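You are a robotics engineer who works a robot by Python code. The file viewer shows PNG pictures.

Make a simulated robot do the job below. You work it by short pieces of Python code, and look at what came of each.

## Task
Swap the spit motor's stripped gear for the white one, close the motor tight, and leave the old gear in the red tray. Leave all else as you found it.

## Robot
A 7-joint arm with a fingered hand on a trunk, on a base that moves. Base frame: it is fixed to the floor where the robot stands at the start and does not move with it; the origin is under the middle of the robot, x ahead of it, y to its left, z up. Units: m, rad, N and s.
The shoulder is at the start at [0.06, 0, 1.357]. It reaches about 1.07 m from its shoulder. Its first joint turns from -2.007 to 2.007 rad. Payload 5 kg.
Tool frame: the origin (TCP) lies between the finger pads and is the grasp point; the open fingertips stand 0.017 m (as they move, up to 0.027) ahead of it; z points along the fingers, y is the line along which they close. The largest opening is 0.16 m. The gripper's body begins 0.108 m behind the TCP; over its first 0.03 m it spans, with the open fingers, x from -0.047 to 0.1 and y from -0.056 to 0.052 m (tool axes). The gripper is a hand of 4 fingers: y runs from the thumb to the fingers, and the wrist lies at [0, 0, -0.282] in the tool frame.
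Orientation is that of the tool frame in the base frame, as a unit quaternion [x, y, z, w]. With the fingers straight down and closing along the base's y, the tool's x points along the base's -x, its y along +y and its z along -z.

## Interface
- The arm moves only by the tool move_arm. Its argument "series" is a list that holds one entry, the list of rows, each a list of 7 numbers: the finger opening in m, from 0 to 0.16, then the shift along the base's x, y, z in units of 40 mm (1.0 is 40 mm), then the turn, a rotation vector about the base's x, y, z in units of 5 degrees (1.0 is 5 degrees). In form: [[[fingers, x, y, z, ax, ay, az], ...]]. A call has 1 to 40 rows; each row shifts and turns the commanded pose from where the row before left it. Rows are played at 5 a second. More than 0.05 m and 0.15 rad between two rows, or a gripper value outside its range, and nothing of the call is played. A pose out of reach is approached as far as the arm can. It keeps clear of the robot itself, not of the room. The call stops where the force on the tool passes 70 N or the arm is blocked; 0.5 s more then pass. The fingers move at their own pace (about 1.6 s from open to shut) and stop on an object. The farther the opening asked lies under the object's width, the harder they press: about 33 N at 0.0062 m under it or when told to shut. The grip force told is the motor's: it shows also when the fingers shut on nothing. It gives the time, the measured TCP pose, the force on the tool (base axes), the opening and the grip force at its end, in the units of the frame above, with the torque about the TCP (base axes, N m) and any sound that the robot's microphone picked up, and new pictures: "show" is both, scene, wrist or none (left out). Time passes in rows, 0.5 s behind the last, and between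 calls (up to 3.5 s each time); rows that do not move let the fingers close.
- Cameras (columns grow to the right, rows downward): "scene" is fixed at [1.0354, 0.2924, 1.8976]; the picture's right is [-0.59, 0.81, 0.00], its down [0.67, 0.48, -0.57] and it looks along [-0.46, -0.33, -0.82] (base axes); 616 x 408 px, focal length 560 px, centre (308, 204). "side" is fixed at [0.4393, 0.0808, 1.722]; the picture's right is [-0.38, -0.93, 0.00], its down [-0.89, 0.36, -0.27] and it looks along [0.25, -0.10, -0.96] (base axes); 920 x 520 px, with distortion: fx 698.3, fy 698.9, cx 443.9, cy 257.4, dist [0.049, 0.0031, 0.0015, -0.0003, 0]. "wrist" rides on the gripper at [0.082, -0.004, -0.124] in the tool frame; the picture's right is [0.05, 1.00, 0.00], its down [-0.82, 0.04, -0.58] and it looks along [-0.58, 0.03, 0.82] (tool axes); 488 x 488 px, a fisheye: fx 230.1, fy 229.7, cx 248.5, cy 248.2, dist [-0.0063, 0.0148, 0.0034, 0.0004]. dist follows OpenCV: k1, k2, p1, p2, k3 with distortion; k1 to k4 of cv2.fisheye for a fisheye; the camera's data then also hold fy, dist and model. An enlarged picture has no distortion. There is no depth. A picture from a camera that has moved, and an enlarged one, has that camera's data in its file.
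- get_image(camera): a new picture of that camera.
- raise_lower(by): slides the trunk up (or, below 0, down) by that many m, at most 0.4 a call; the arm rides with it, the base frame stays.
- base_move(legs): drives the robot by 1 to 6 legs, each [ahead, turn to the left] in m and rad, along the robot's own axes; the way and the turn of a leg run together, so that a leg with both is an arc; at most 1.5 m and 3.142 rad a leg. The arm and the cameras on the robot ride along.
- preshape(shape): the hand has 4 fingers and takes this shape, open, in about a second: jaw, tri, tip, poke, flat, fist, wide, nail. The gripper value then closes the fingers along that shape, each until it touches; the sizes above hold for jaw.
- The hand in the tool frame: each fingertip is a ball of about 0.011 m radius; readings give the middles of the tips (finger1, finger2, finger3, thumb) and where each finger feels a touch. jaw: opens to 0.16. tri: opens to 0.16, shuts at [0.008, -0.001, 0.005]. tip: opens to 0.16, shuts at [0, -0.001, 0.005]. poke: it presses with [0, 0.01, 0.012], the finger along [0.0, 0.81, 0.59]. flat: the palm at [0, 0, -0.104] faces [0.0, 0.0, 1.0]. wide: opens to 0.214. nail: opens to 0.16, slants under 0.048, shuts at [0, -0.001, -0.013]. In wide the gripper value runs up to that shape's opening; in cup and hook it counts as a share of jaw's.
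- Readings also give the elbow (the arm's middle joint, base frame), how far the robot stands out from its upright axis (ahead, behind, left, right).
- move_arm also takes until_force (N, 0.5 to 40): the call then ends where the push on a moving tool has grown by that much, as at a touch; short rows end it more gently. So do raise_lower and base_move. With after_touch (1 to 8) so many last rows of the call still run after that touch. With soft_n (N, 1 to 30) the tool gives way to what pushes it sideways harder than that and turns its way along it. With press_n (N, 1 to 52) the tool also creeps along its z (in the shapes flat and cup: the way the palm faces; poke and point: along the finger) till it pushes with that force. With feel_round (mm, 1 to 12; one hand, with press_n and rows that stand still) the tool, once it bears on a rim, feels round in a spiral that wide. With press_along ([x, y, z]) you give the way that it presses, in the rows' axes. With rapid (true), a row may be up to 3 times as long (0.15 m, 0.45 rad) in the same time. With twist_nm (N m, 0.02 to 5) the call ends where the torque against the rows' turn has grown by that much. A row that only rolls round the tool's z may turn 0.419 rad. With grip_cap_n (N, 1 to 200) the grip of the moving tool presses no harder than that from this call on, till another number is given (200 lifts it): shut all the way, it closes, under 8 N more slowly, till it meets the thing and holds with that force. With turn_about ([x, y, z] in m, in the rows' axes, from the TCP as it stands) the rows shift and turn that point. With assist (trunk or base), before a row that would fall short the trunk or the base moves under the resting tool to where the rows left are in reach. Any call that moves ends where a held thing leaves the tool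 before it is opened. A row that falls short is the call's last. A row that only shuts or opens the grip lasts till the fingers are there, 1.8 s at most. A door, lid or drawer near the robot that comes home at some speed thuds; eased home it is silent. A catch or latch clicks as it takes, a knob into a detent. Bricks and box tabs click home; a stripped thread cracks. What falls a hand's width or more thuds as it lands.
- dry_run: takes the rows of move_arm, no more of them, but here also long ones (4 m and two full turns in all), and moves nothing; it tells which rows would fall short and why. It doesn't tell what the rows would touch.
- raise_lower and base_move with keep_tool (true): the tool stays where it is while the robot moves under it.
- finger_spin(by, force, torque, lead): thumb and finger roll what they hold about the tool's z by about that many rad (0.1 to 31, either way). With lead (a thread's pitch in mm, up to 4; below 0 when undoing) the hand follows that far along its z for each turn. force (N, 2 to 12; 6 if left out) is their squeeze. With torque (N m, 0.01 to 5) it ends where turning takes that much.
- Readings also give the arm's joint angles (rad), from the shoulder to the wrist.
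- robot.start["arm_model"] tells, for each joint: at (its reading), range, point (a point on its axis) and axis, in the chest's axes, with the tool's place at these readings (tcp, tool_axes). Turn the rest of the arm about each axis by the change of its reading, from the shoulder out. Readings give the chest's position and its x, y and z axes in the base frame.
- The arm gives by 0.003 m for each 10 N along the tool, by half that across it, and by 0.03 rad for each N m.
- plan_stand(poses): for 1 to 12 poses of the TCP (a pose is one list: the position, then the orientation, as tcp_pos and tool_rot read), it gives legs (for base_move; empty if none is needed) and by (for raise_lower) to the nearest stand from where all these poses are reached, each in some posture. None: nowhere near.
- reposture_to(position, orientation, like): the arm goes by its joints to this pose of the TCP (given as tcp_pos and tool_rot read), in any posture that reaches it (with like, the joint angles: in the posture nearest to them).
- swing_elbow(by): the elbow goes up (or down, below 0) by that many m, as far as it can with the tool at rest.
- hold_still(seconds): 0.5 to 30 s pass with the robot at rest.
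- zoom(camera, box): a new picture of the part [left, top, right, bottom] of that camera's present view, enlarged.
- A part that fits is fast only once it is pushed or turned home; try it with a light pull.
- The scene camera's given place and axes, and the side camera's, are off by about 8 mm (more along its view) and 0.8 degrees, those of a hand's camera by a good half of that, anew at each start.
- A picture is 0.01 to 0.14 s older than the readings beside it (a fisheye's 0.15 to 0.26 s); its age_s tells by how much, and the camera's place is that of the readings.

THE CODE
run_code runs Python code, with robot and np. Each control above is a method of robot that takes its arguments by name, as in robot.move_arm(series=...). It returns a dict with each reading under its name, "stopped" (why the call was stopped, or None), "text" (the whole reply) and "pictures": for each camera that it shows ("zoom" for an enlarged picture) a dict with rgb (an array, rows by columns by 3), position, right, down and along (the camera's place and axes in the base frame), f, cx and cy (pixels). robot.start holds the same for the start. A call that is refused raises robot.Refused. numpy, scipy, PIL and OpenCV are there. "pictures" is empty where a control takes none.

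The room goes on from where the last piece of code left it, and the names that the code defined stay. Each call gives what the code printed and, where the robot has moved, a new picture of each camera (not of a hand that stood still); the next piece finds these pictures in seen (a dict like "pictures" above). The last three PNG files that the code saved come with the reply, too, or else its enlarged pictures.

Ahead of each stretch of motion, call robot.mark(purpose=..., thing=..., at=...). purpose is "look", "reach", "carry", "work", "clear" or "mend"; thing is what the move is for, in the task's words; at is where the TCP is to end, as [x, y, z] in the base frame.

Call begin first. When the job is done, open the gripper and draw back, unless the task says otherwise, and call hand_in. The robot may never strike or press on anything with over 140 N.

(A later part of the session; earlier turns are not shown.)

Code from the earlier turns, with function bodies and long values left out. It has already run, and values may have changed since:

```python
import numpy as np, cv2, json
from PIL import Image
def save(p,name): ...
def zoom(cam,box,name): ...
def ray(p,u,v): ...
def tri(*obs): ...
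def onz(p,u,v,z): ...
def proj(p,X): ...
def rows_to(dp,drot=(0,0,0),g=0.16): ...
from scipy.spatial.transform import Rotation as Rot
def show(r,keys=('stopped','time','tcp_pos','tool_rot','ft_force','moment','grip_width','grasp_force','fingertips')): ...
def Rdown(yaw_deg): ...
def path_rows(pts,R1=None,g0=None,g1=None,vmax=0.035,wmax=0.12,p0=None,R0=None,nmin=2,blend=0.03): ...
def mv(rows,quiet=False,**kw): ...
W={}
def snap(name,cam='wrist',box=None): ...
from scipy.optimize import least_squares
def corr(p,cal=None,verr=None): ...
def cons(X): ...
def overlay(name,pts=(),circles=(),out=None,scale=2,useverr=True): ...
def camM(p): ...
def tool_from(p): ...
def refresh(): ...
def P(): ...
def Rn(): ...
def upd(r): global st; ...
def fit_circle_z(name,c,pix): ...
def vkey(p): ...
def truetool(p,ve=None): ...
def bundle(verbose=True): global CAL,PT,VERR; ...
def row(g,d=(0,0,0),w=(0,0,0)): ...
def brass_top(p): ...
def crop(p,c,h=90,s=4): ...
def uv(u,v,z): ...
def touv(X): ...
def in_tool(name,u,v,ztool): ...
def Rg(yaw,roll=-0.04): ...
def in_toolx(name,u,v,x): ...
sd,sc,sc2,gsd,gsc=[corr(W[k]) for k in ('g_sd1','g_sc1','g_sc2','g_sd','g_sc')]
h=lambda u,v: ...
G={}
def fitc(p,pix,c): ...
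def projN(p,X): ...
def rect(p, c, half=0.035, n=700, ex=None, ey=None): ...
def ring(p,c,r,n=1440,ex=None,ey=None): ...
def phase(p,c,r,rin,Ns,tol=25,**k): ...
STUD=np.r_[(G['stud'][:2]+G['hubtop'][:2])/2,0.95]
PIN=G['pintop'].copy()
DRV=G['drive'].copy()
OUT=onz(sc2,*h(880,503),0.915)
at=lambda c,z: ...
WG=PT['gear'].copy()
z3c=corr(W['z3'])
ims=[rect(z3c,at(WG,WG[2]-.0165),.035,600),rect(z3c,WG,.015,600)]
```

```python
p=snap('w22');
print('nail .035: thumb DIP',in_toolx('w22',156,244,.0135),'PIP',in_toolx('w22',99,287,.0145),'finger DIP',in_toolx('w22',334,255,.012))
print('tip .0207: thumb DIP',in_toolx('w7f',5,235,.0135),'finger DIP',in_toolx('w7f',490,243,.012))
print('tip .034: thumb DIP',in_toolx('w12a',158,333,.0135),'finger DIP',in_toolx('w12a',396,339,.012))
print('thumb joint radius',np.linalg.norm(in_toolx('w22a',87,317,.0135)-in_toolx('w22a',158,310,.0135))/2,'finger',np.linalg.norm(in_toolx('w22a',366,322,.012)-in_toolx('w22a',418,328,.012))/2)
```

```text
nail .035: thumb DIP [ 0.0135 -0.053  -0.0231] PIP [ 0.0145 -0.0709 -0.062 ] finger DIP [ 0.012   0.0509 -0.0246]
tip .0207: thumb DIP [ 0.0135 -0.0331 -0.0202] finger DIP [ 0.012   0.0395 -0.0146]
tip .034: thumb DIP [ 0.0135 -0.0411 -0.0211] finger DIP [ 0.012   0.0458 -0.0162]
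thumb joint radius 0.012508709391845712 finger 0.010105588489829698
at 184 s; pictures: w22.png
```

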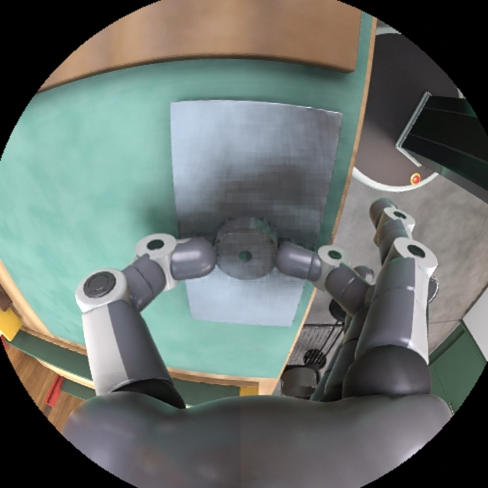

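```python
robot.mark(purpose='clear',thing="spit motor's lid",at=list(P()+[0,0,.04]))
r=mv([row(.048)],quiet=True);print(r['grip_width'],r['ft_force'])
snap('w23f',box=[180,190,320,330])
robot.mark(purpose='reach',thing="blue gear over the stripped gear",at=[STUD[0],STUD[1],0.916])
p0=P()
rows=path_rows([[p0[0],p0[1],0.95],[(p0[0]+STUD[0])/2,(p0[1]+STUD[1])/2,0.99],[STUD[0],STUD[1],0.985],[STUD[0],STUD[1],0.945]],Rg(80,0.04),g0=0.048,g1=0.033,vmax=0.035,blend=0.05)
print(robot.dry_run(series=[rows])['text'])
r=mv(rows);print(P())
p=snap('w24f',box=[170,150,330,310])
```

```text
0.0485 [0.7, 0.2, 2.3]
every row is in reach
fingertips at the last pose, as now bent (base frame): [[0.576, -0.012, 0.953], [0.667, 0.003, 0.956], [0.588, 0.047, 0.952], [0.738, -0.01, 0.961]]
time: 190.1
tcp_pos: [0.702, -0.0028, 0.9456]
tool_rot: [-0.643, 0.766, -0.017, 0.011]
ft_force: [0.3, 1.2, 1.2]
moment: [-0.03, 0.02, 0.0]
grip_width: 0.0335
grasp_force: 0.1
shape: nail
fingertips: [[0.0301, 0.1224, -0.0128], [0.0, 0.0277, -0.0117], [-0.0299, 0.1239, -0.0141], [-0.0006, -0.0287, -0.0142]]
joint angles: [0.408, 0.885, 0.457, 2.059, -1.182, 0.475, -2.185]
elbow: [0.5422, -0.1138, 1.576]
joints allow a turn about the tool's z of: [6.283, -0.873]
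trunk travel left (down, up): [-0.967, 0.023]
robot x, y, heading: [0.179, -0.0016, -0.0]
stands out: [0.613, 0.302, 0.345, 0.345]
chest position: [0.1805, 0.0005, 1.358]
chest axes: [[1.0, 0.0, 0.0], [0.0, 1.0, -0.0005], [0.0, 0.0005, 1.0]]
[ 0.7027 -0.0024  0.9465]
at 190 s; pictures: scene, wrist, side, w23f.png, w24f.png
```

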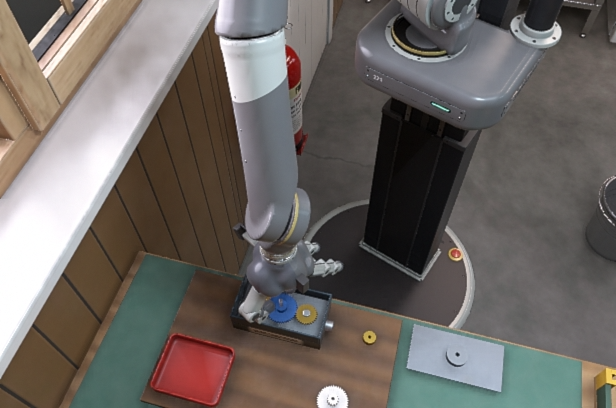

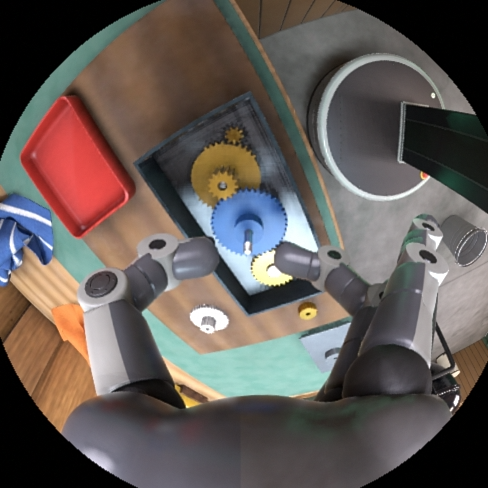

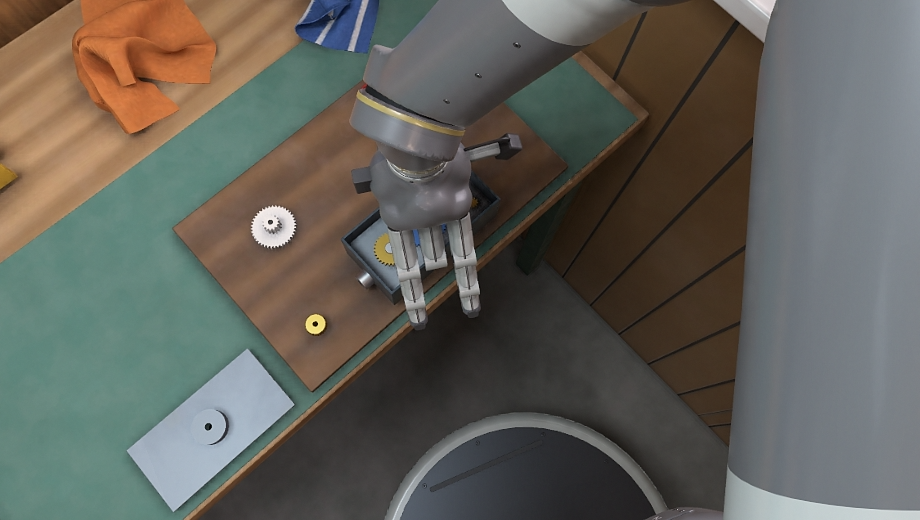

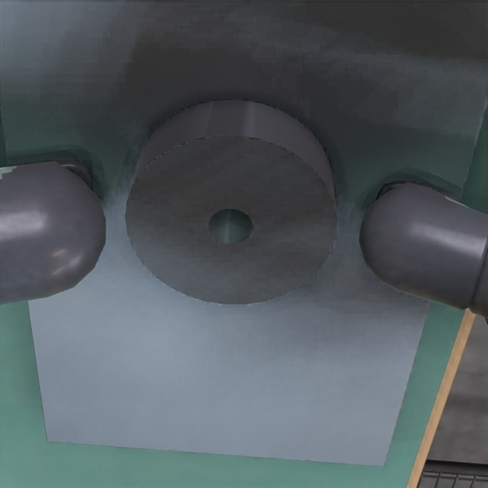

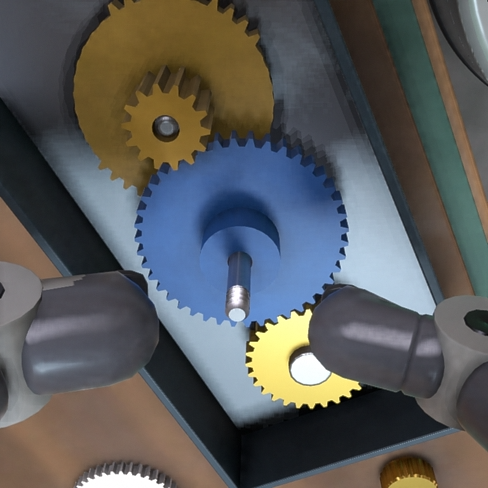

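```python
def locate(obs,sig=1.0,prior=1e-3,rprior=.002):
    # obs: (picture, 3D point, u, v); returns true tool pos, rot
    p0=W[obs[0][0]]
    def f(d):
        r=[]
        for k,X,u,v in obs: r+=list((proj(corr(W[k],None,{vkey(W[k]):d}),X)-[u,v])/sig)
        return np.r_[r,d[:3]/prior,d[3:]/rprior]
    s=least_squares(f,np.zeros(6),x_scale=1e-3);d=s.x
    print('pose err',d,'resid',np.round(s.fun[:-6],1))
    return p0['tcp']+d[:3],Rot.from_rotvec(d[3:])*p0['rot']
Pt,Rt=locate([('w24f',STUD,237,314),('w24f',PIN,166,127.5),('w24f',at(STUD,.9251),240.5,254)]);print(Pt)
def centre_tcp(c,z,R,ytool=-0.0006,ztool=-0.0135):
    # TCP so that the middle of the pads lies over c
    o=R.apply([0,ytool,ztool]);return np.r_[c[:2]-o[:2],z]
T=centre_tcp(STUD,0.922,Rt);print(T-Pt)
r=mv(path_rows([P()+T-Pt],None,g1=0.033,vmax=0.012),quiet=True);print(P(),r['ft_force'],r.get('touch'))
r=mv([row(.033,(0,0,-.0015))]*8,until_force=2.5);print(P())
p=snap('w25f',box=[180,190,320,330])
```

```text
pose err [ 0.001  -0.0013 -0.0004  0.0011  0.0003 -0.0011] resid [-0.5 -2.6  1.  -1.8 -0.7  4.7]
[ 0.7037 -0.0037  0.946 ]
[-0.0007  0.0026 -0.024 ]
[ 0.704  -0.001   0.9204] [0.2, 0.4, -0.5] None
time: 192.5
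tcp_pos: [0.7009, -0.0006, 0.9189]
tool_rot: [-0.643, 0.766, -0.016, 0.01]
ft_force: [1.0, -0.6, 2.0]
moment: [0.01, 0.09, 0.02]
grip_width: 0.0334
grasp_force: 0.1
shape: nail
fingertips: [[0.0301, 0.1224, -0.0128], [0.0, 0.0277, -0.0117], [-0.0306, 0.1244, -0.0152], [-0.0006, -0.0287, -0.0142]]
touch: [-, [0.0023, 0.0483, -0.0087], -, -]
joint angles: [0.358, 0.939, 0.403, 2.033, -1.222, 0.428, -2.115]
elbow: [0.557, -0.1021, 1.5576]
joints allow a turn about the tool's z of: [6.283, -0.873]
trunk travel left (down, up): [-0.968, 0.022]
robot x, y, heading: [0.179, -0.0016, -0.0]
stands out: [0.613, 0.302, 0.345, 0.345]
chest position: [0.1814, -0.0003, 1.3591]
chest axes: [[1.0, 0.0, 0.0], [0.0, 1.0, 0.0], [0.0, 0.0, 1.0]]
stopped in row 4: the force on the tool changed by as much as was asked; the commanded pose now lies on the row's line, as far along as the tool got
[ 0.7027 -0.0006  0.9188]
at 193 s; pictures: scene, wrist, side, w25f.png
```

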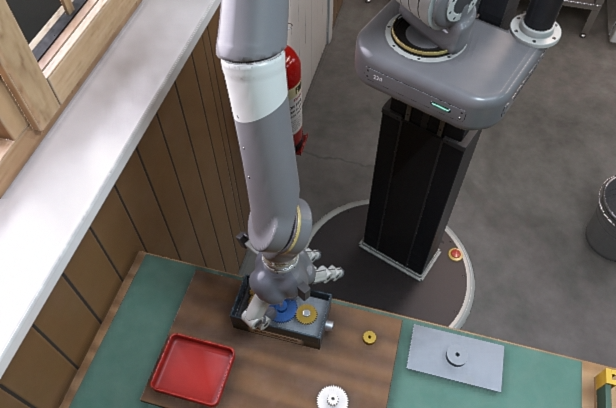

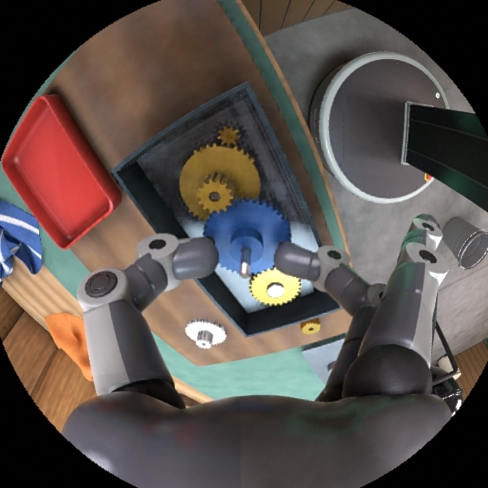

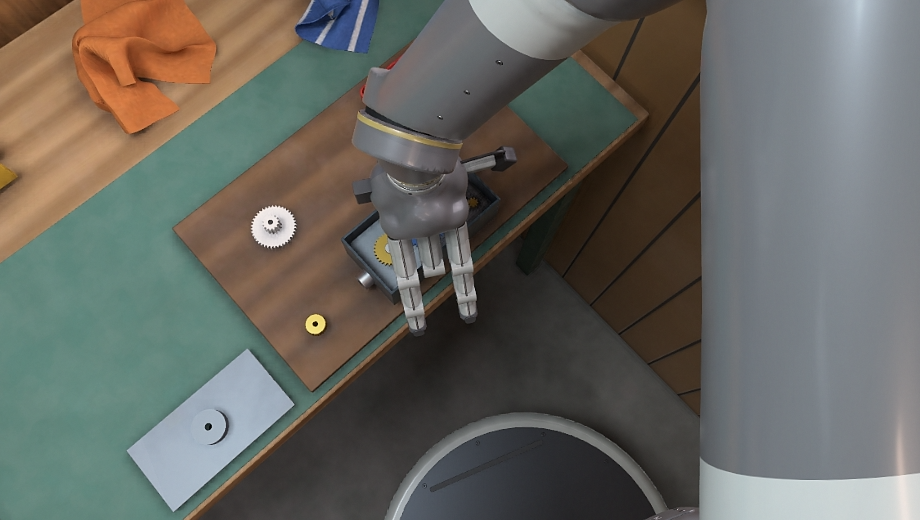

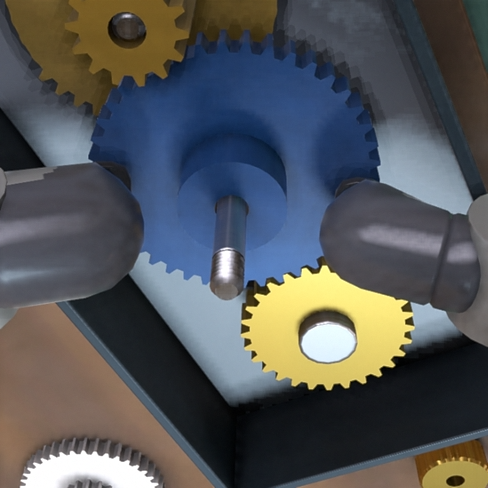

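```python
Pt,Rt=locate([('w25f',STUD,227,287),('w25f',PIN,127,27),('w25f',at(STUD,.9251),232,206)],sig=2);print(Pt)
R1=Rg(80,0.01)
T=centre_tcp(STUD,0.9197,R1,ztool=-0.003);print(T-Pt)
r=mv(path_rows([P()+T-Pt],R1,g1=0.033,nmin=2),quiet=True);print(P(),r['ft_force'],r.get('touch'))
r=mv([row(0.0)],grip_cap_n=5);print(P())
p=snap('w26f',box=[180,190,320,330])
```

```text
pose err [ 0.0005 -0.0001 -0.0001  0.      0.0003 -0.0004] resid [-0.8  0.5  1.1 -0.2 -0.4 -0.4]
[ 0.7033 -0.0008  0.9187]
[-0.0007 -0.0001  0.001 ]
[0.7024 0.0004 0.9186] [0.1, 0.8, -0.6] None
time: 195.0
tcp_pos: [0.6993, -0.0004, 0.9206]
tool_rot: [-0.643, 0.766, -0.005, 0.006]
ft_force: [-1.5, 1.0, 2.4]
mean force: [-0.49, -0.08, 0.96]
moment: [0.0, -0.02, 0.01]
grip_width: 0.0135
grasp_force: 5.5
shape: nail
fingertips: [[0.0299, 0.1101, -0.0036], [-0.0005, 0.0163, -0.0118], [-0.0297, 0.1121, -0.0034], [0.0, -0.022, -0.0134]]
touch: [-, [0.0006, 0.0089, -0.0029], -, [0.0002, -0.0122, -0.0026]]
joint angles: [0.398, 0.953, 0.442, 2.019, -1.187, 0.468, -2.189]
elbow: [0.5559, -0.1145, 1.555]
joints allow a turn about the tool's z of: [6.283, -0.873]
trunk travel left (down, up): [-0.968, 0.022]
robot x, y, heading: [0.179, -0.0016, -0.0]
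stands out: [0.609, 0.302, 0.345, 0.345]
chest position: [0.1811, -0.0003, 1.3592]
chest axes: [[1.0, 0.0001, 0.0002], [-0.0001, 1.0, -0.0001], [-0.0002, 0.0001, 1.0]]
[ 0.7016 -0.0002  0.9191]
at 195 s; pictures: scene, wrist, side, w26f.png
```

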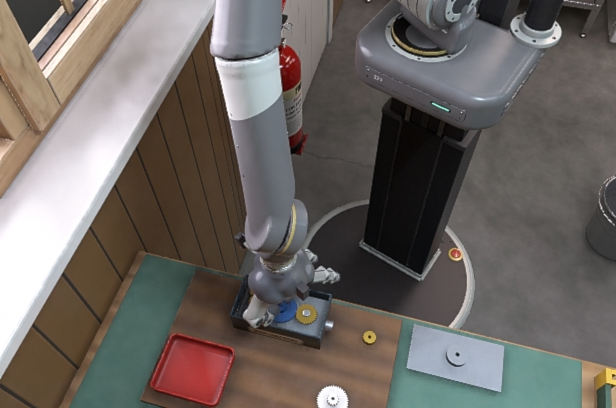

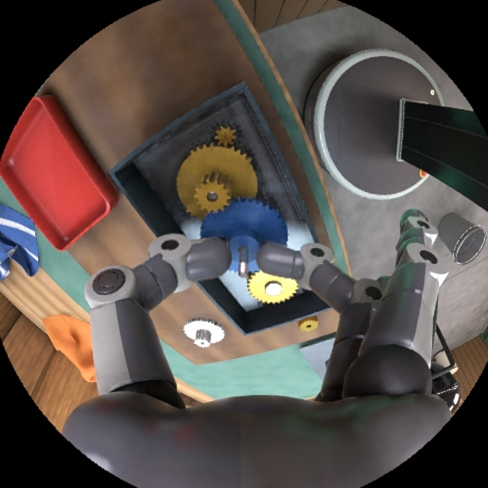

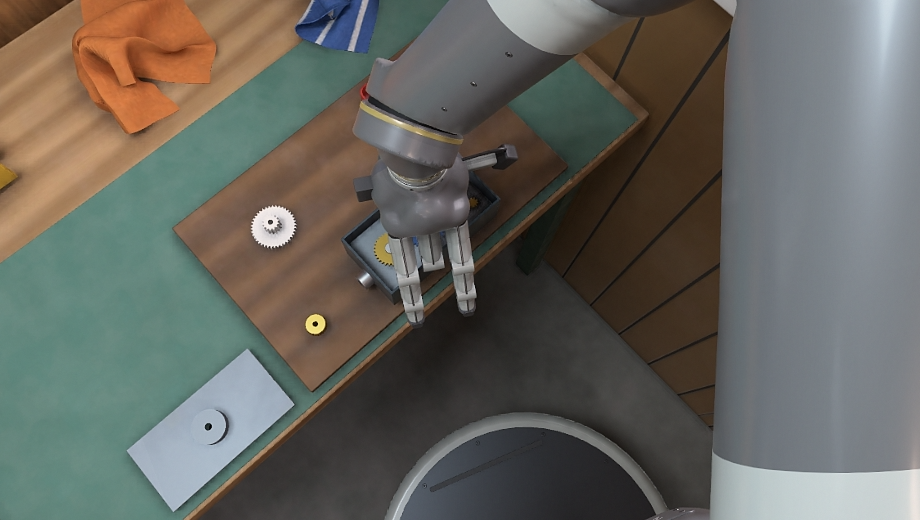

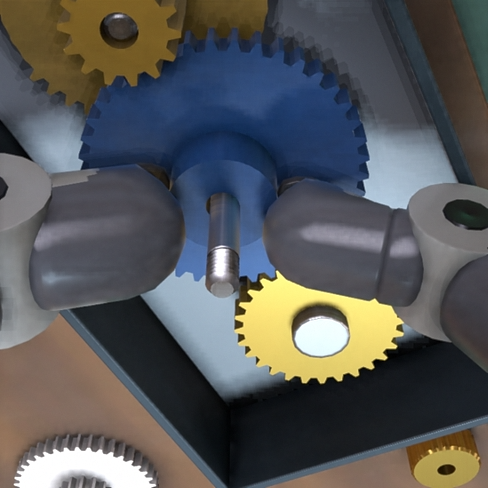

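```python
BLUEGRASP=(P(),Rn(),r['tcp_pos'])
BLUEP=uv(0.18,0.192,0.866)
robot.mark(purpose='carry',thing="blue gear over the stripped gear",at=list(BLUEP+[0,0,.011]))
r=mv([row(0,(0,0,.002))]+[row(0,(0,0,.004))]*5+[row(0)]*2,until_force=4);print(P())
p=snap('w27f',box=[180,190,320,330])
p=snap('sc27','scene',box=[235,275,335,341])
```

```text
time: 196.7
tcp_pos: [0.6998, -0.0008, 0.9412]
tool_rot: [-0.643, 0.766, -0.005, 0.006]
ft_force: [-0.6, 0.1, -0.2]
mean force: [-0.88, -0.12, -0.25]
moment: [0.02, 0.03, 0.02]
grip_width: 0.0123
grasp_force: 5.1
shape: nail
fingertips: [[0.0296, 0.0999, 0.0017], [-0.0005, 0.0163, -0.0118], [-0.0293, 0.0997, 0.0024], [0.0, -0.022, -0.0134]]
touch: [-, [0.0013, 0.0092, -0.0027], -, [0.0003, -0.0129, -0.0016]]
joint angles: [0.428, 0.908, 0.48, 2.042, -1.155, 0.503, -2.234]
elbow: [0.5436, -0.1195, 1.5697]
joints allow a turn about the tool's z of: [6.283, -0.873]
trunk travel left (down, up): [-0.968, 0.022]
robot x, y, heading: [0.179, -0.0016, -0.0]
stands out: [0.609, 0.302, 0.345, 0.345]
chest position: [0.1815, -0.0004, 1.3591]
chest axes: [[1.0, 0.0, -0.0001], [0.0, 1.0, 0.0], [0.0001, 0.0, 1.0]]
[ 0.701  -0.0004  0.9421]
at 197 s; pictures: scene, wrist, side, w27f.png, sc27.png
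```

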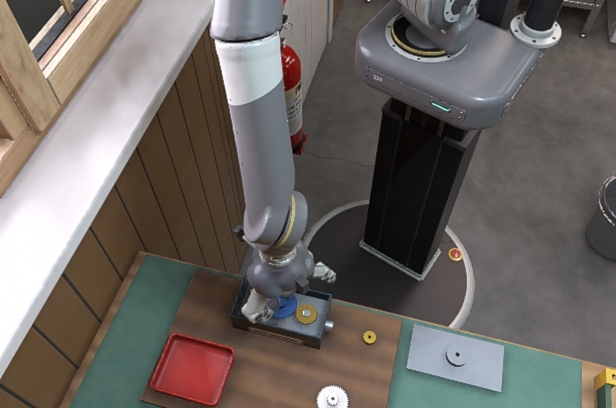

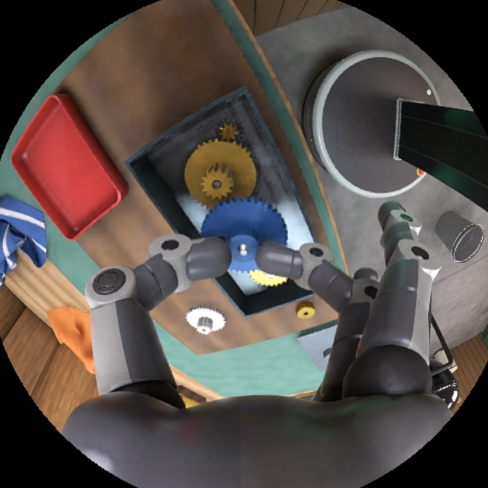

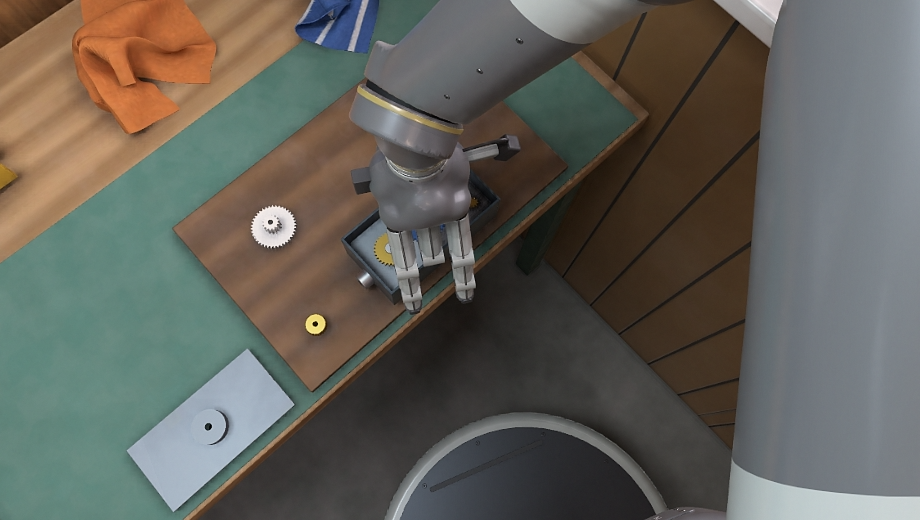

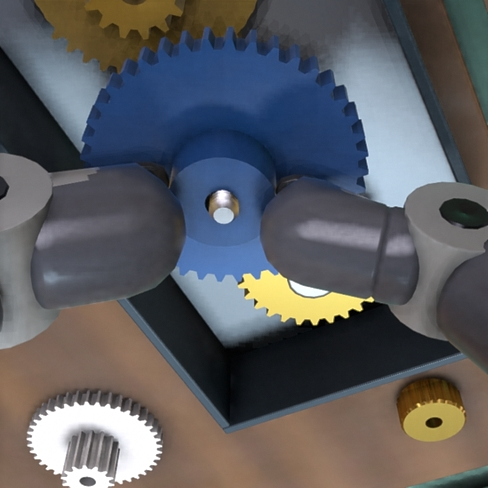

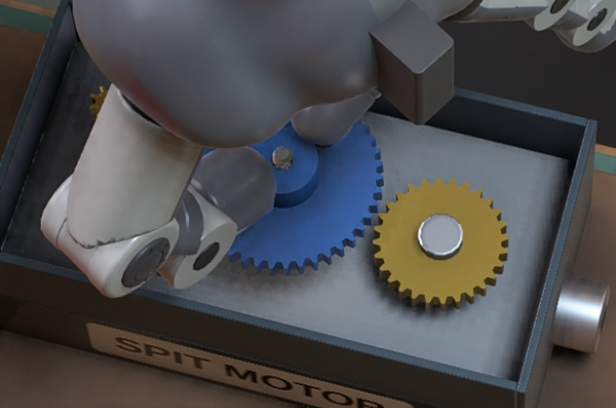

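```python
p0=P()
rows=path_rows([p0+[0,0,.035]],None,g1=0.0,vmax=0.01)
rows=[row(0,(0,0,.003)),row(0,(0,0,.005)),row(0,(0,0,.006)),row(0,(0,0,.007)),row(0,(0,0,.008)),row(0,(0,0,.008))]
p1=p0+[0,0,.037]
rows+=path_rows([p1+[0.012,0.03,.008],np.r_[BLUEP[:2],0.96],np.r_[BLUEP[:2],0.897]],Rg(55,0.01),g1=0.0,vmax=0.03,p0=p1,blend=0.05)
print(robot.dry_run(series=[rows])['text'])
r=mv(rows+[row(0)]);print(P())
p=snap('w28f',box=[180,190,320,330])
p=snap('sc28','scene',box=[235,275,335,341])
```

```text
every row is in reach
fingertips at the last pose, as now bent (base frame): [[0.705, 0.273, 0.894], [0.791, 0.25, 0.909], [0.74, 0.323, 0.894], [0.822, 0.228, 0.911]]
time: 201.4
tcp_pos: [0.8047, 0.2405, 0.8958]
tool_rot: [-0.46, 0.888, -0.002, 0.0]
ft_force: [-0.6, -0.6, 0.4]
moment: [0.01, 0.02, -0.01]
grip_width: 0.0128
grasp_force: 5.2
shape: nail
fingertips: [[0.0296, 0.0999, 0.0017], [-0.0003, 0.0146, -0.0127], [-0.0293, 0.0997, 0.0024], [0.0, -0.022, -0.0134]]
touch: [-, [0.0014, 0.0093, -0.0018], -, [-0.0004, -0.0143, -0.002]]
joint angles: [-0.075, 1.208, 0.489, 1.438, -0.979, 0.805, -1.838]
elbow: [0.6104, 0.0469, 1.4621]
joints allow a turn about the tool's z of: [6.283, -1.222]
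trunk travel left (down, up): [-0.968, 0.022]
robot x, y, heading: [0.179, -0.0016, -0.0]
stands out: [0.705, 0.302, 0.345, 0.345]
chest position: [0.1815, -0.0003, 1.3591]
chest axes: [[1.0, 0.0001, -0.0001], [-0.0001, 1.0, -0.0001], [0.0001, 0.0001, 1.0]]
[0.806  0.2413 0.8964]
at 201 s; pictures: scene, wrist, side, w28f.png, sc28.png
```

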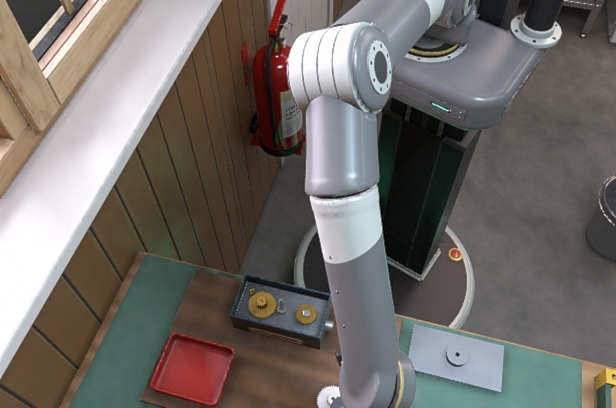

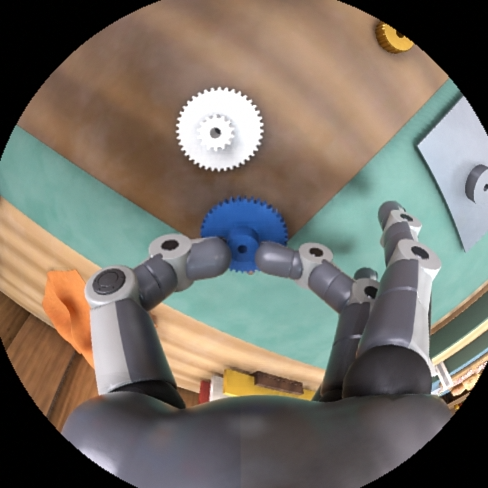

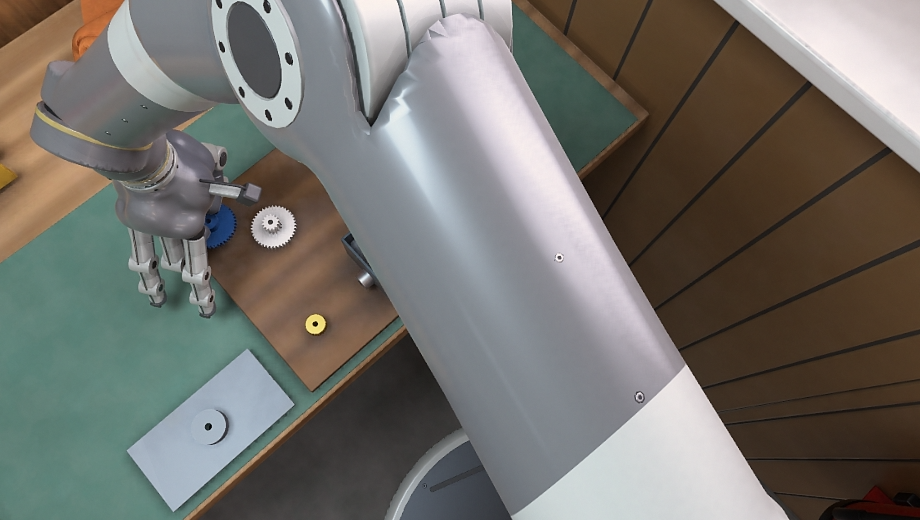

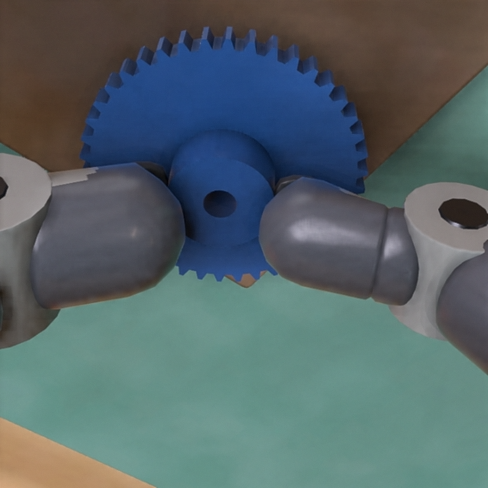

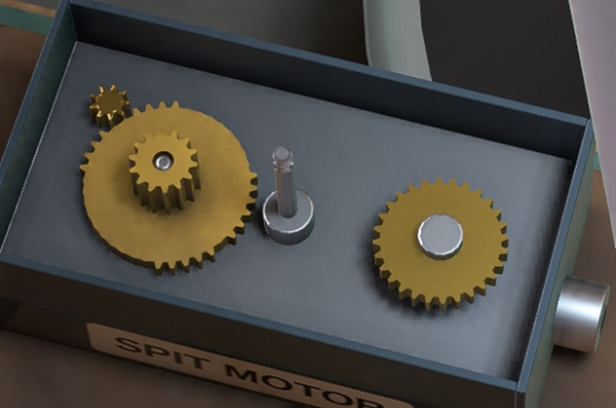

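```python
r=mv([row(0,(0,0,-.005))]*2+[row(0,(0,0,-.003))]+[row(0,(0,0,-.001))]*10,until_force=1.5);print(P())
BLUESET=(P(),Rn())
p=snap('w29f',box=[180,190,320,330])
```

```text
time: 204.2
tcp_pos: [0.8041, 0.242, 0.8788]
tool_rot: [-0.46, 0.888, -0.002, 0.0]
ft_force: [0.3, 0.0, -0.5]
moment: [0.0, -0.02, -0.01]
grip_width: 0.0138
grasp_force: 4.9
shape: nail
fingertips: [[0.0296, 0.0999, 0.0017], [0.0006, 0.0152, -0.0117], [-0.0293, 0.0997, 0.0024], [0.0001, -0.0215, -0.0149]]
touch: [-, [0.0009, 0.0085, -0.003], -, [0.0003, -0.0136, -0.003]]
joint angles: [-0.086, 1.244, 0.476, 1.414, -0.983, 0.785, -1.829]
elbow: [0.6145, 0.0525, 1.4502]
joints allow a turn about the tool's z of: [6.283, -1.222]
trunk travel left (down, up): [-0.968, 0.022]
robot x, y, heading: [0.179, -0.0016, -0.0]
stands out: [0.705, 0.302, 0.345, 0.345]
chest position: [0.1814, -0.0002, 1.3591]
chest axes: [[1.0, 0.0, 0.0], [0.0, 1.0, -0.0001], [0.0, 0.0001, 1.0]]
stopped in row 11: the force on the tool changed by as much as was asked; the commanded pose now lies on the row's line, as far along as the tool got
[0.8067 0.2427 0.8789]
at 204 s; pictures: scene, wrist, side, w29f.png
```

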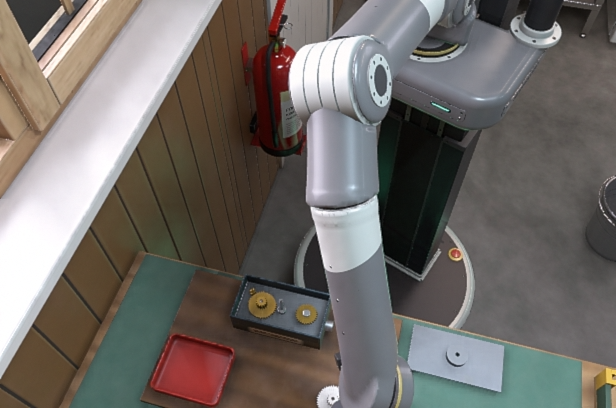

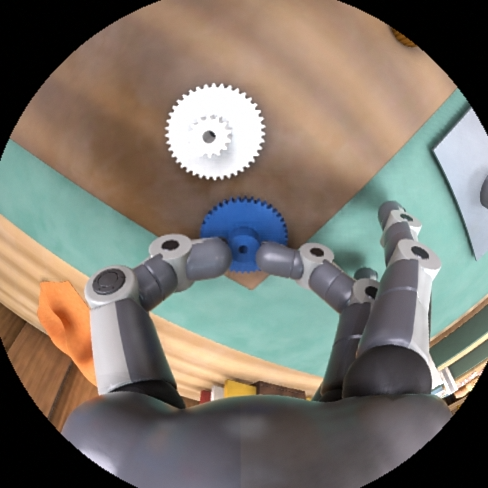

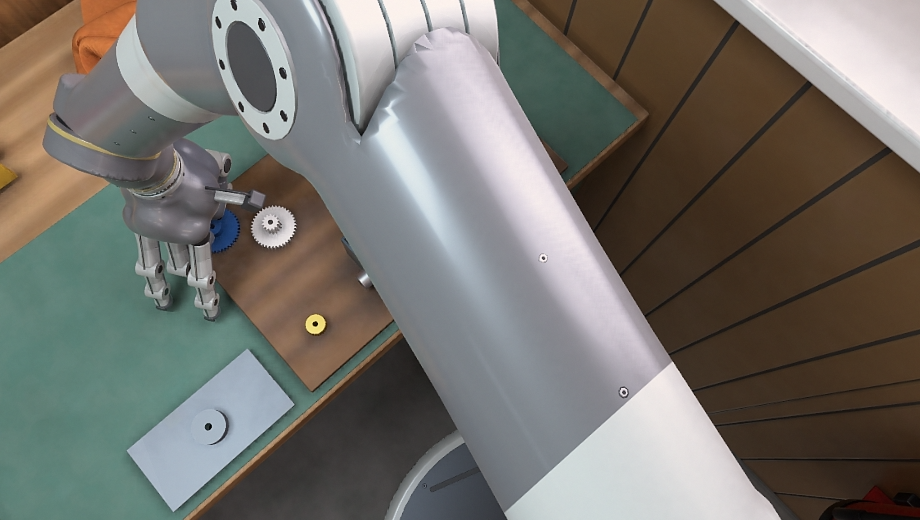

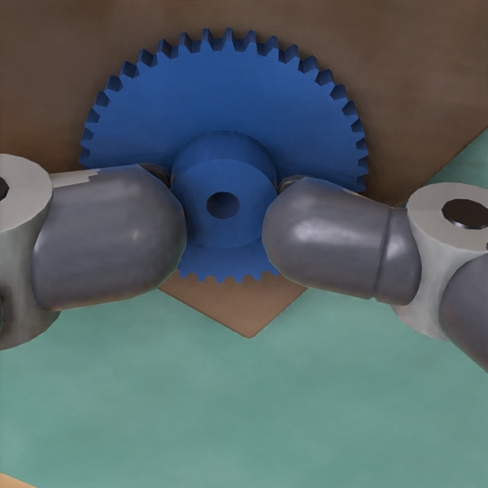

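```python
robot.mark(purpose='clear',thing="blue gear over the stripped gear",at=list(P()+[0,0,.04]))
r=mv([row(.033)],quiet=True);print(r['grip_width'],r['ft_force'])
snap('w30f',box=[180,190,320,330]);snap('w30g',box=[155,72,275,192])
r=mv(path_rows([P()+[-0.004,-0.008,.045]],None,g0=.033,g1=.045,vmax=0.025),quiet=True)
robot.mark(purpose='reach',thing="stripped gear",at=[PIN[0],PIN[1],0.925])
r=upd(robot.preshape(shape='tip'))
p0=P()
rows=path_rows([[p0[0]-.015,p0[1]-.05,0.99],[PIN[0]+.003,PIN[1]+.01,1.0],[PIN[0],PIN[1],0.957]],Rg(80,0.0),g0=0.10,g1=0.031,vmax=0.035,blend=0.05)
print(robot.dry_run(series=[rows])['text'])
r=mv(rows+[row(.031)]);print(P())
p=snap('w31f',box=[170,150,330,310])
```

```text
0.0326 [-0.1, 0.2, 0.3]
every row is in reach
fingertips at the last pose, as now bent (base frame): [[0.587, -0.047, 0.973], [0.628, -0.024, 0.951], [0.597, 0.012, 0.974], [0.804, -0.055, 0.953]]
time: 211.4
tcp_pos: [0.7155, -0.0395, 0.9579]
tool_rot: [-0.64, 0.768, 0.003, 0.0]
ft_force: [0.7, -0.9, 0.2]
moment: [0.01, -0.01, -0.02]
grip_width: 0.0298
grasp_force: 0.0
shape: tip
fingertips: [[0.0304, 0.1207, -0.0112], [0.0002, 0.0266, 0.0072], [-0.0298, 0.1218, -0.0134], [-0.0001, -0.0288, 0.0034]]
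joint angles: [0.527, 0.897, 0.515, 1.99, -1.059, 0.583, -2.452]
elbow: [0.5306, -0.1443, 1.5756]
joints allow a turn about the tool's z of: [6.283, -0.698]
trunk travel left (down, up): [-0.968, 0.022]
robot x, y, heading: [0.179, -0.0016, -0.0]
stands out: [0.618, 0.302, 0.345, 0.345]
chest position: [0.1814, -0.0004, 1.3591]
chest axes: [[1.0, 0.0, -0.0001], [0.0, 1.0, 0.0], [0.0001, 0.0, 1.0]]
[ 0.7164 -0.0382  0.9576]
at 211 s; pictures: scene, wrist, side, w30f.png, w30g.png, w31f.png
```

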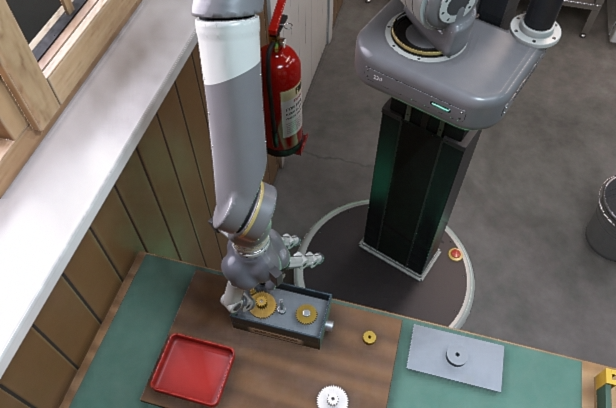

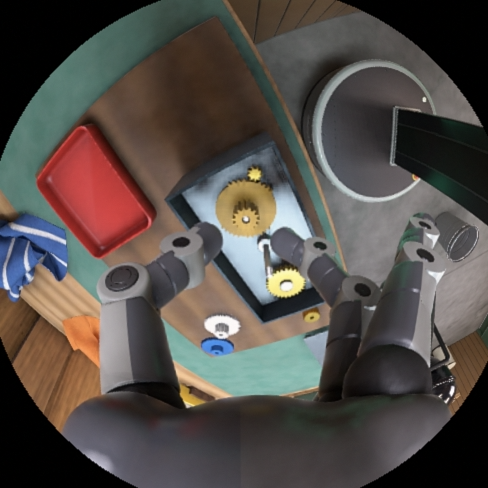

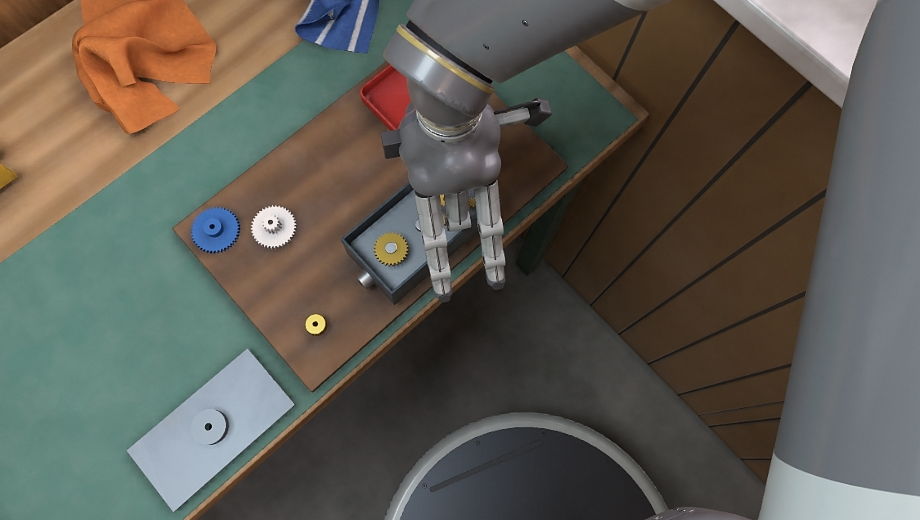

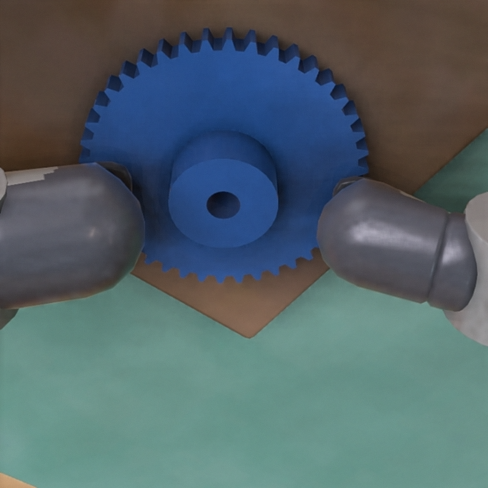

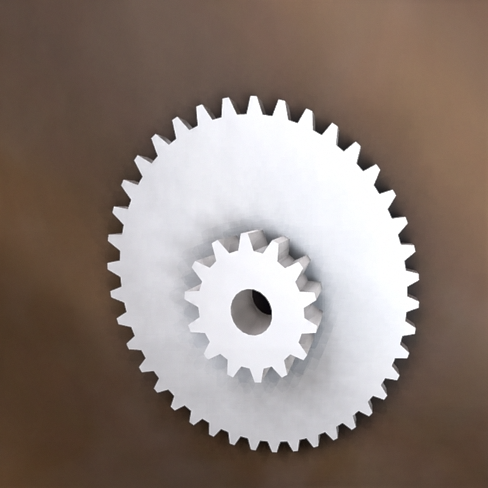

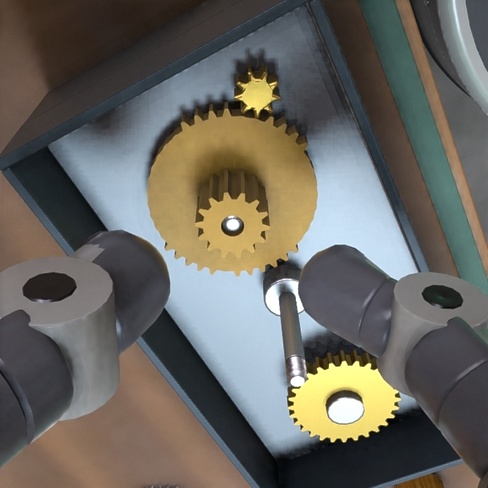

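```python
Pt,Rt=locate([('w31f',STUD,297.5,381),('w31f',at(PIN,.9226),232.5,226),('w31f',DRV,258,92)],sig=1.5);print(Pt)
T=centre_tcp(PIN,0.931,Rt,ytool=0.0,ztool=.003);print(T-Pt)
r=mv(path_rows([P()+T-Pt],None,g1=0.031,vmax=0.012),quiet=True);print(P(),r['ft_force'],r.get('touch'))
r=mv([row(.031,(0,0,-.0015))]*6,until_force=2.0);print(P())
p=snap('w32f',box=[180,175,320,315])
```

```text
pose err [ 0.0005  0.0001 -0.0008  0.     -0.0002  0.0001] resid [ 0.  -0.3  0.2 -0.9 -0.4  1. ]
[ 0.7168 -0.0381  0.9569]
[ 0.     -0.0005 -0.0259]
[ 0.715  -0.039   0.9323] [0.7, -0.2, -0.5] None
time: 214.4
tcp_pos: [0.716, -0.0398, 0.9254]
tool_rot: [-0.64, 0.768, 0.003, 0.0]
ft_force: [0.4, 0.0, 0.1]
moment: [0.0, 0.03, -0.02]
grip_width: 0.0315
grasp_force: 0.1
shape: tip
fingertips: [[0.0298, 0.1237, -0.0137], [0.0, 0.0259, 0.0057], [-0.0293, 0.1224, -0.0122], [-0.0001, -0.0288, 0.0034]]
joint angles: [0.487, 0.967, 0.461, 1.955, -1.094, 0.531, -2.398]
elbow: [0.5482, -0.1466, 1.5458]
joints allow a turn about the tool's z of: [6.283, -0.698]
trunk travel left (down, up): [-0.968, 0.022]
robot x, y, heading: [0.179, -0.0016, -0.0]
stands out: [0.619, 0.302, 0.345, 0.345]
chest position: [0.1815, -0.0004, 1.3591]
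chest axes: [[1.0, 0.0, -0.0001], [0.0, 1.0, 0.0], [0.0001, 0.0, 1.0]]
stopped in row 6: the force on the tool changed by as much as was asked; the commanded pose now lies on the row's line, as far along as the tool got
[ 0.7169 -0.0396  0.9246]
at 214 s; pictures: scene, wrist, side, w32f.png
```

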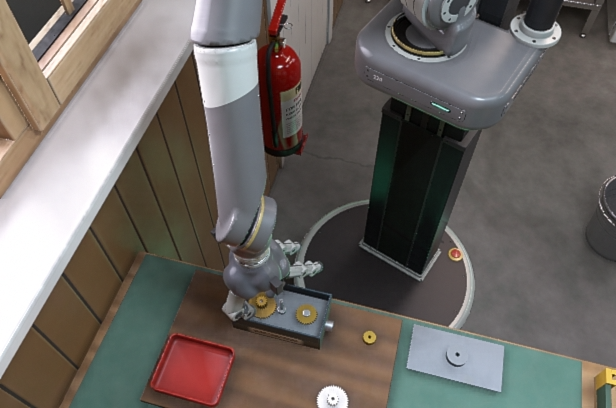

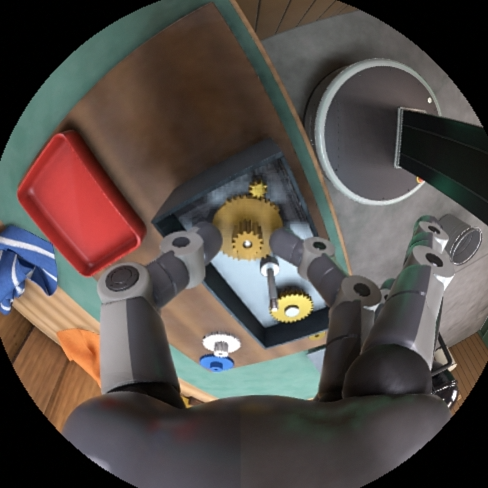

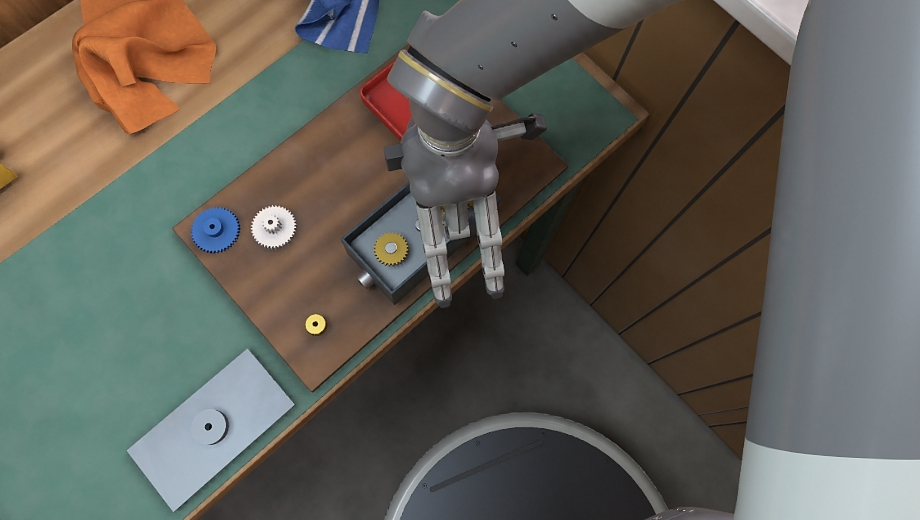

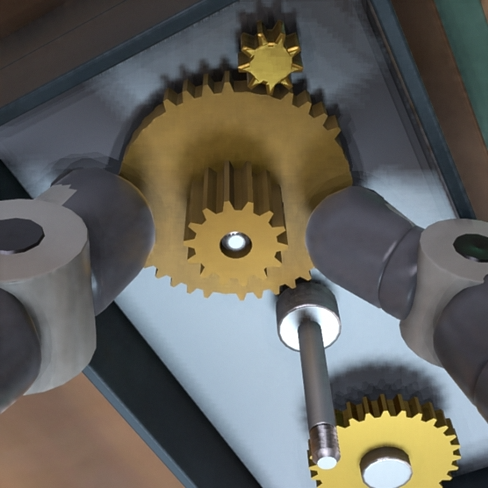

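```python
Pt,Rt=locate([('w32f',STUD,327,462),('w32f',at(PIN,.9226),236,243),('w32f',DRV,271,64)],sig=1.5);print(Pt)
T=centre_tcp(PIN,Pt[2],Rt,ytool=0.0,ztool=.003);print(T-Pt)
r=mv([row(.031,T-Pt),row(0.0)],grip_cap_n=5);print(P())
OLDGRASP=(T,Rt,P(),r['tcp_pos'])
p=snap('w33f',box=[180,175,320,315])
TRAY=np.mean([tri((corr(W['b1']),*a),(corr(W['b2']),*b))[0] for a,b in (((456,63),(104,305)),((647,243),(212,65)),((392,459),(487,138)),((202,266),(402,396)))],0);print('tray',TRAY,touv(TRAY))
robot.mark(purpose='carry',thing="stripped gear",at=[TRAY[0],TRAY[1],0.895])
r=mv([row(0,(0,0,.002))]+[row(0,(0,0,.004))]*3+[row(0)],until_force=4);print(P())
p=snap('w34f',box=[180,175,320,315])
```

```text
pose err [ 0.0009 -0.     -0.0006 -0.0001 -0.0001  0.0002] resid [-0.1 -0.5  0.2  0.5 -0.3 -0. ]
[ 0.7177 -0.0397  0.924 ]
[-0.0008  0.0011  0.    ]
time: 215.8
tcp_pos: [0.715, -0.0382, 0.9242]
tool_rot: [-0.644, 0.765, 0.003, 0.001]
ft_force: [0.9, 0.5, 0.0]
moment: [-0.02, -0.02, -0.02]
grip_width: 0.0162
grasp_force: 5.2
shape: tip
fingertips: [[0.0302, 0.1167, -0.0087], [-0.0001, 0.0177, 0.0057], [-0.03, 0.1137, -0.0058], [0.0001, -0.0214, 0.0038]]
touch: [-, [0.0001, 0.009, 0.0057], -, [-0.0002, -0.0109, 0.0049]]
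joint angles: [0.483, 0.965, 0.459, 1.962, -1.1, 0.524, -2.396]
elbow: [0.5455, -0.1434, 1.5514]
joints allow a turn about the tool's z of: [6.283, -0.698]
trunk travel left (down, up): [-0.968, 0.022]
robot x, y, heading: [0.179, -0.0016, -0.0]
stands out: [0.612, 0.302, 0.345, 0.345]
chest position: [0.1817, -0.0003, 1.3591]
chest axes: [[1.0, 0.0001, -0.0002], [-0.0001, 1.0, 0.0], [0.0002, 0.0, 1.0]]
[ 0.7164 -0.038   0.9243]
tray [ 0.8845 -0.071   0.8885] [ 0.1472 -0.1285  0.8885]
time: 217.0
tcp_pos: [0.7152, -0.038, 0.9387]
tool_rot: [-0.644, 0.765, 0.002, 0.001]
ft_force: [0.2, 0.5, 0.0]
moment: [0.02, -0.01, 0.0]
grip_width: 0.0156
grasp_force: 5.0
shape: tip
fingertips: [[0.0305, 0.0998, 0.0027], [-0.0001, 0.0177, 0.0057], [-0.0299, 0.103, 0.0008], [0.0001, -0.0214, 0.0038]]
touch: [-, [0.0, 0.0096, 0.0055], -, [-0.0002, -0.0125, 0.0067]]
joint angles: [0.501, 0.935, 0.482, 1.974, -1.084, 0.548, -2.421]
elbow: [0.5418, -0.146, 1.5613]
joints allow a turn about the tool's z of: [6.283, -0.698]
trunk travel left (down, up): [-0.968, 0.022]
robot x, y, heading: [0.179, -0.0016, -0.0]
stands out: [0.612, 0.302, 0.345, 0.345]
chest position: [0.1816, -0.0004, 1.3591]
chest axes: [[1.0, 0.0001, -0.0002], [-0.0001, 1.0, 0.0], [0.0002, 0.0, 1.0]]
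[ 0.7154 -0.038   0.9376]
at 217 s; pictures: scene, wrist, side, w33f.png, w34f.png
```

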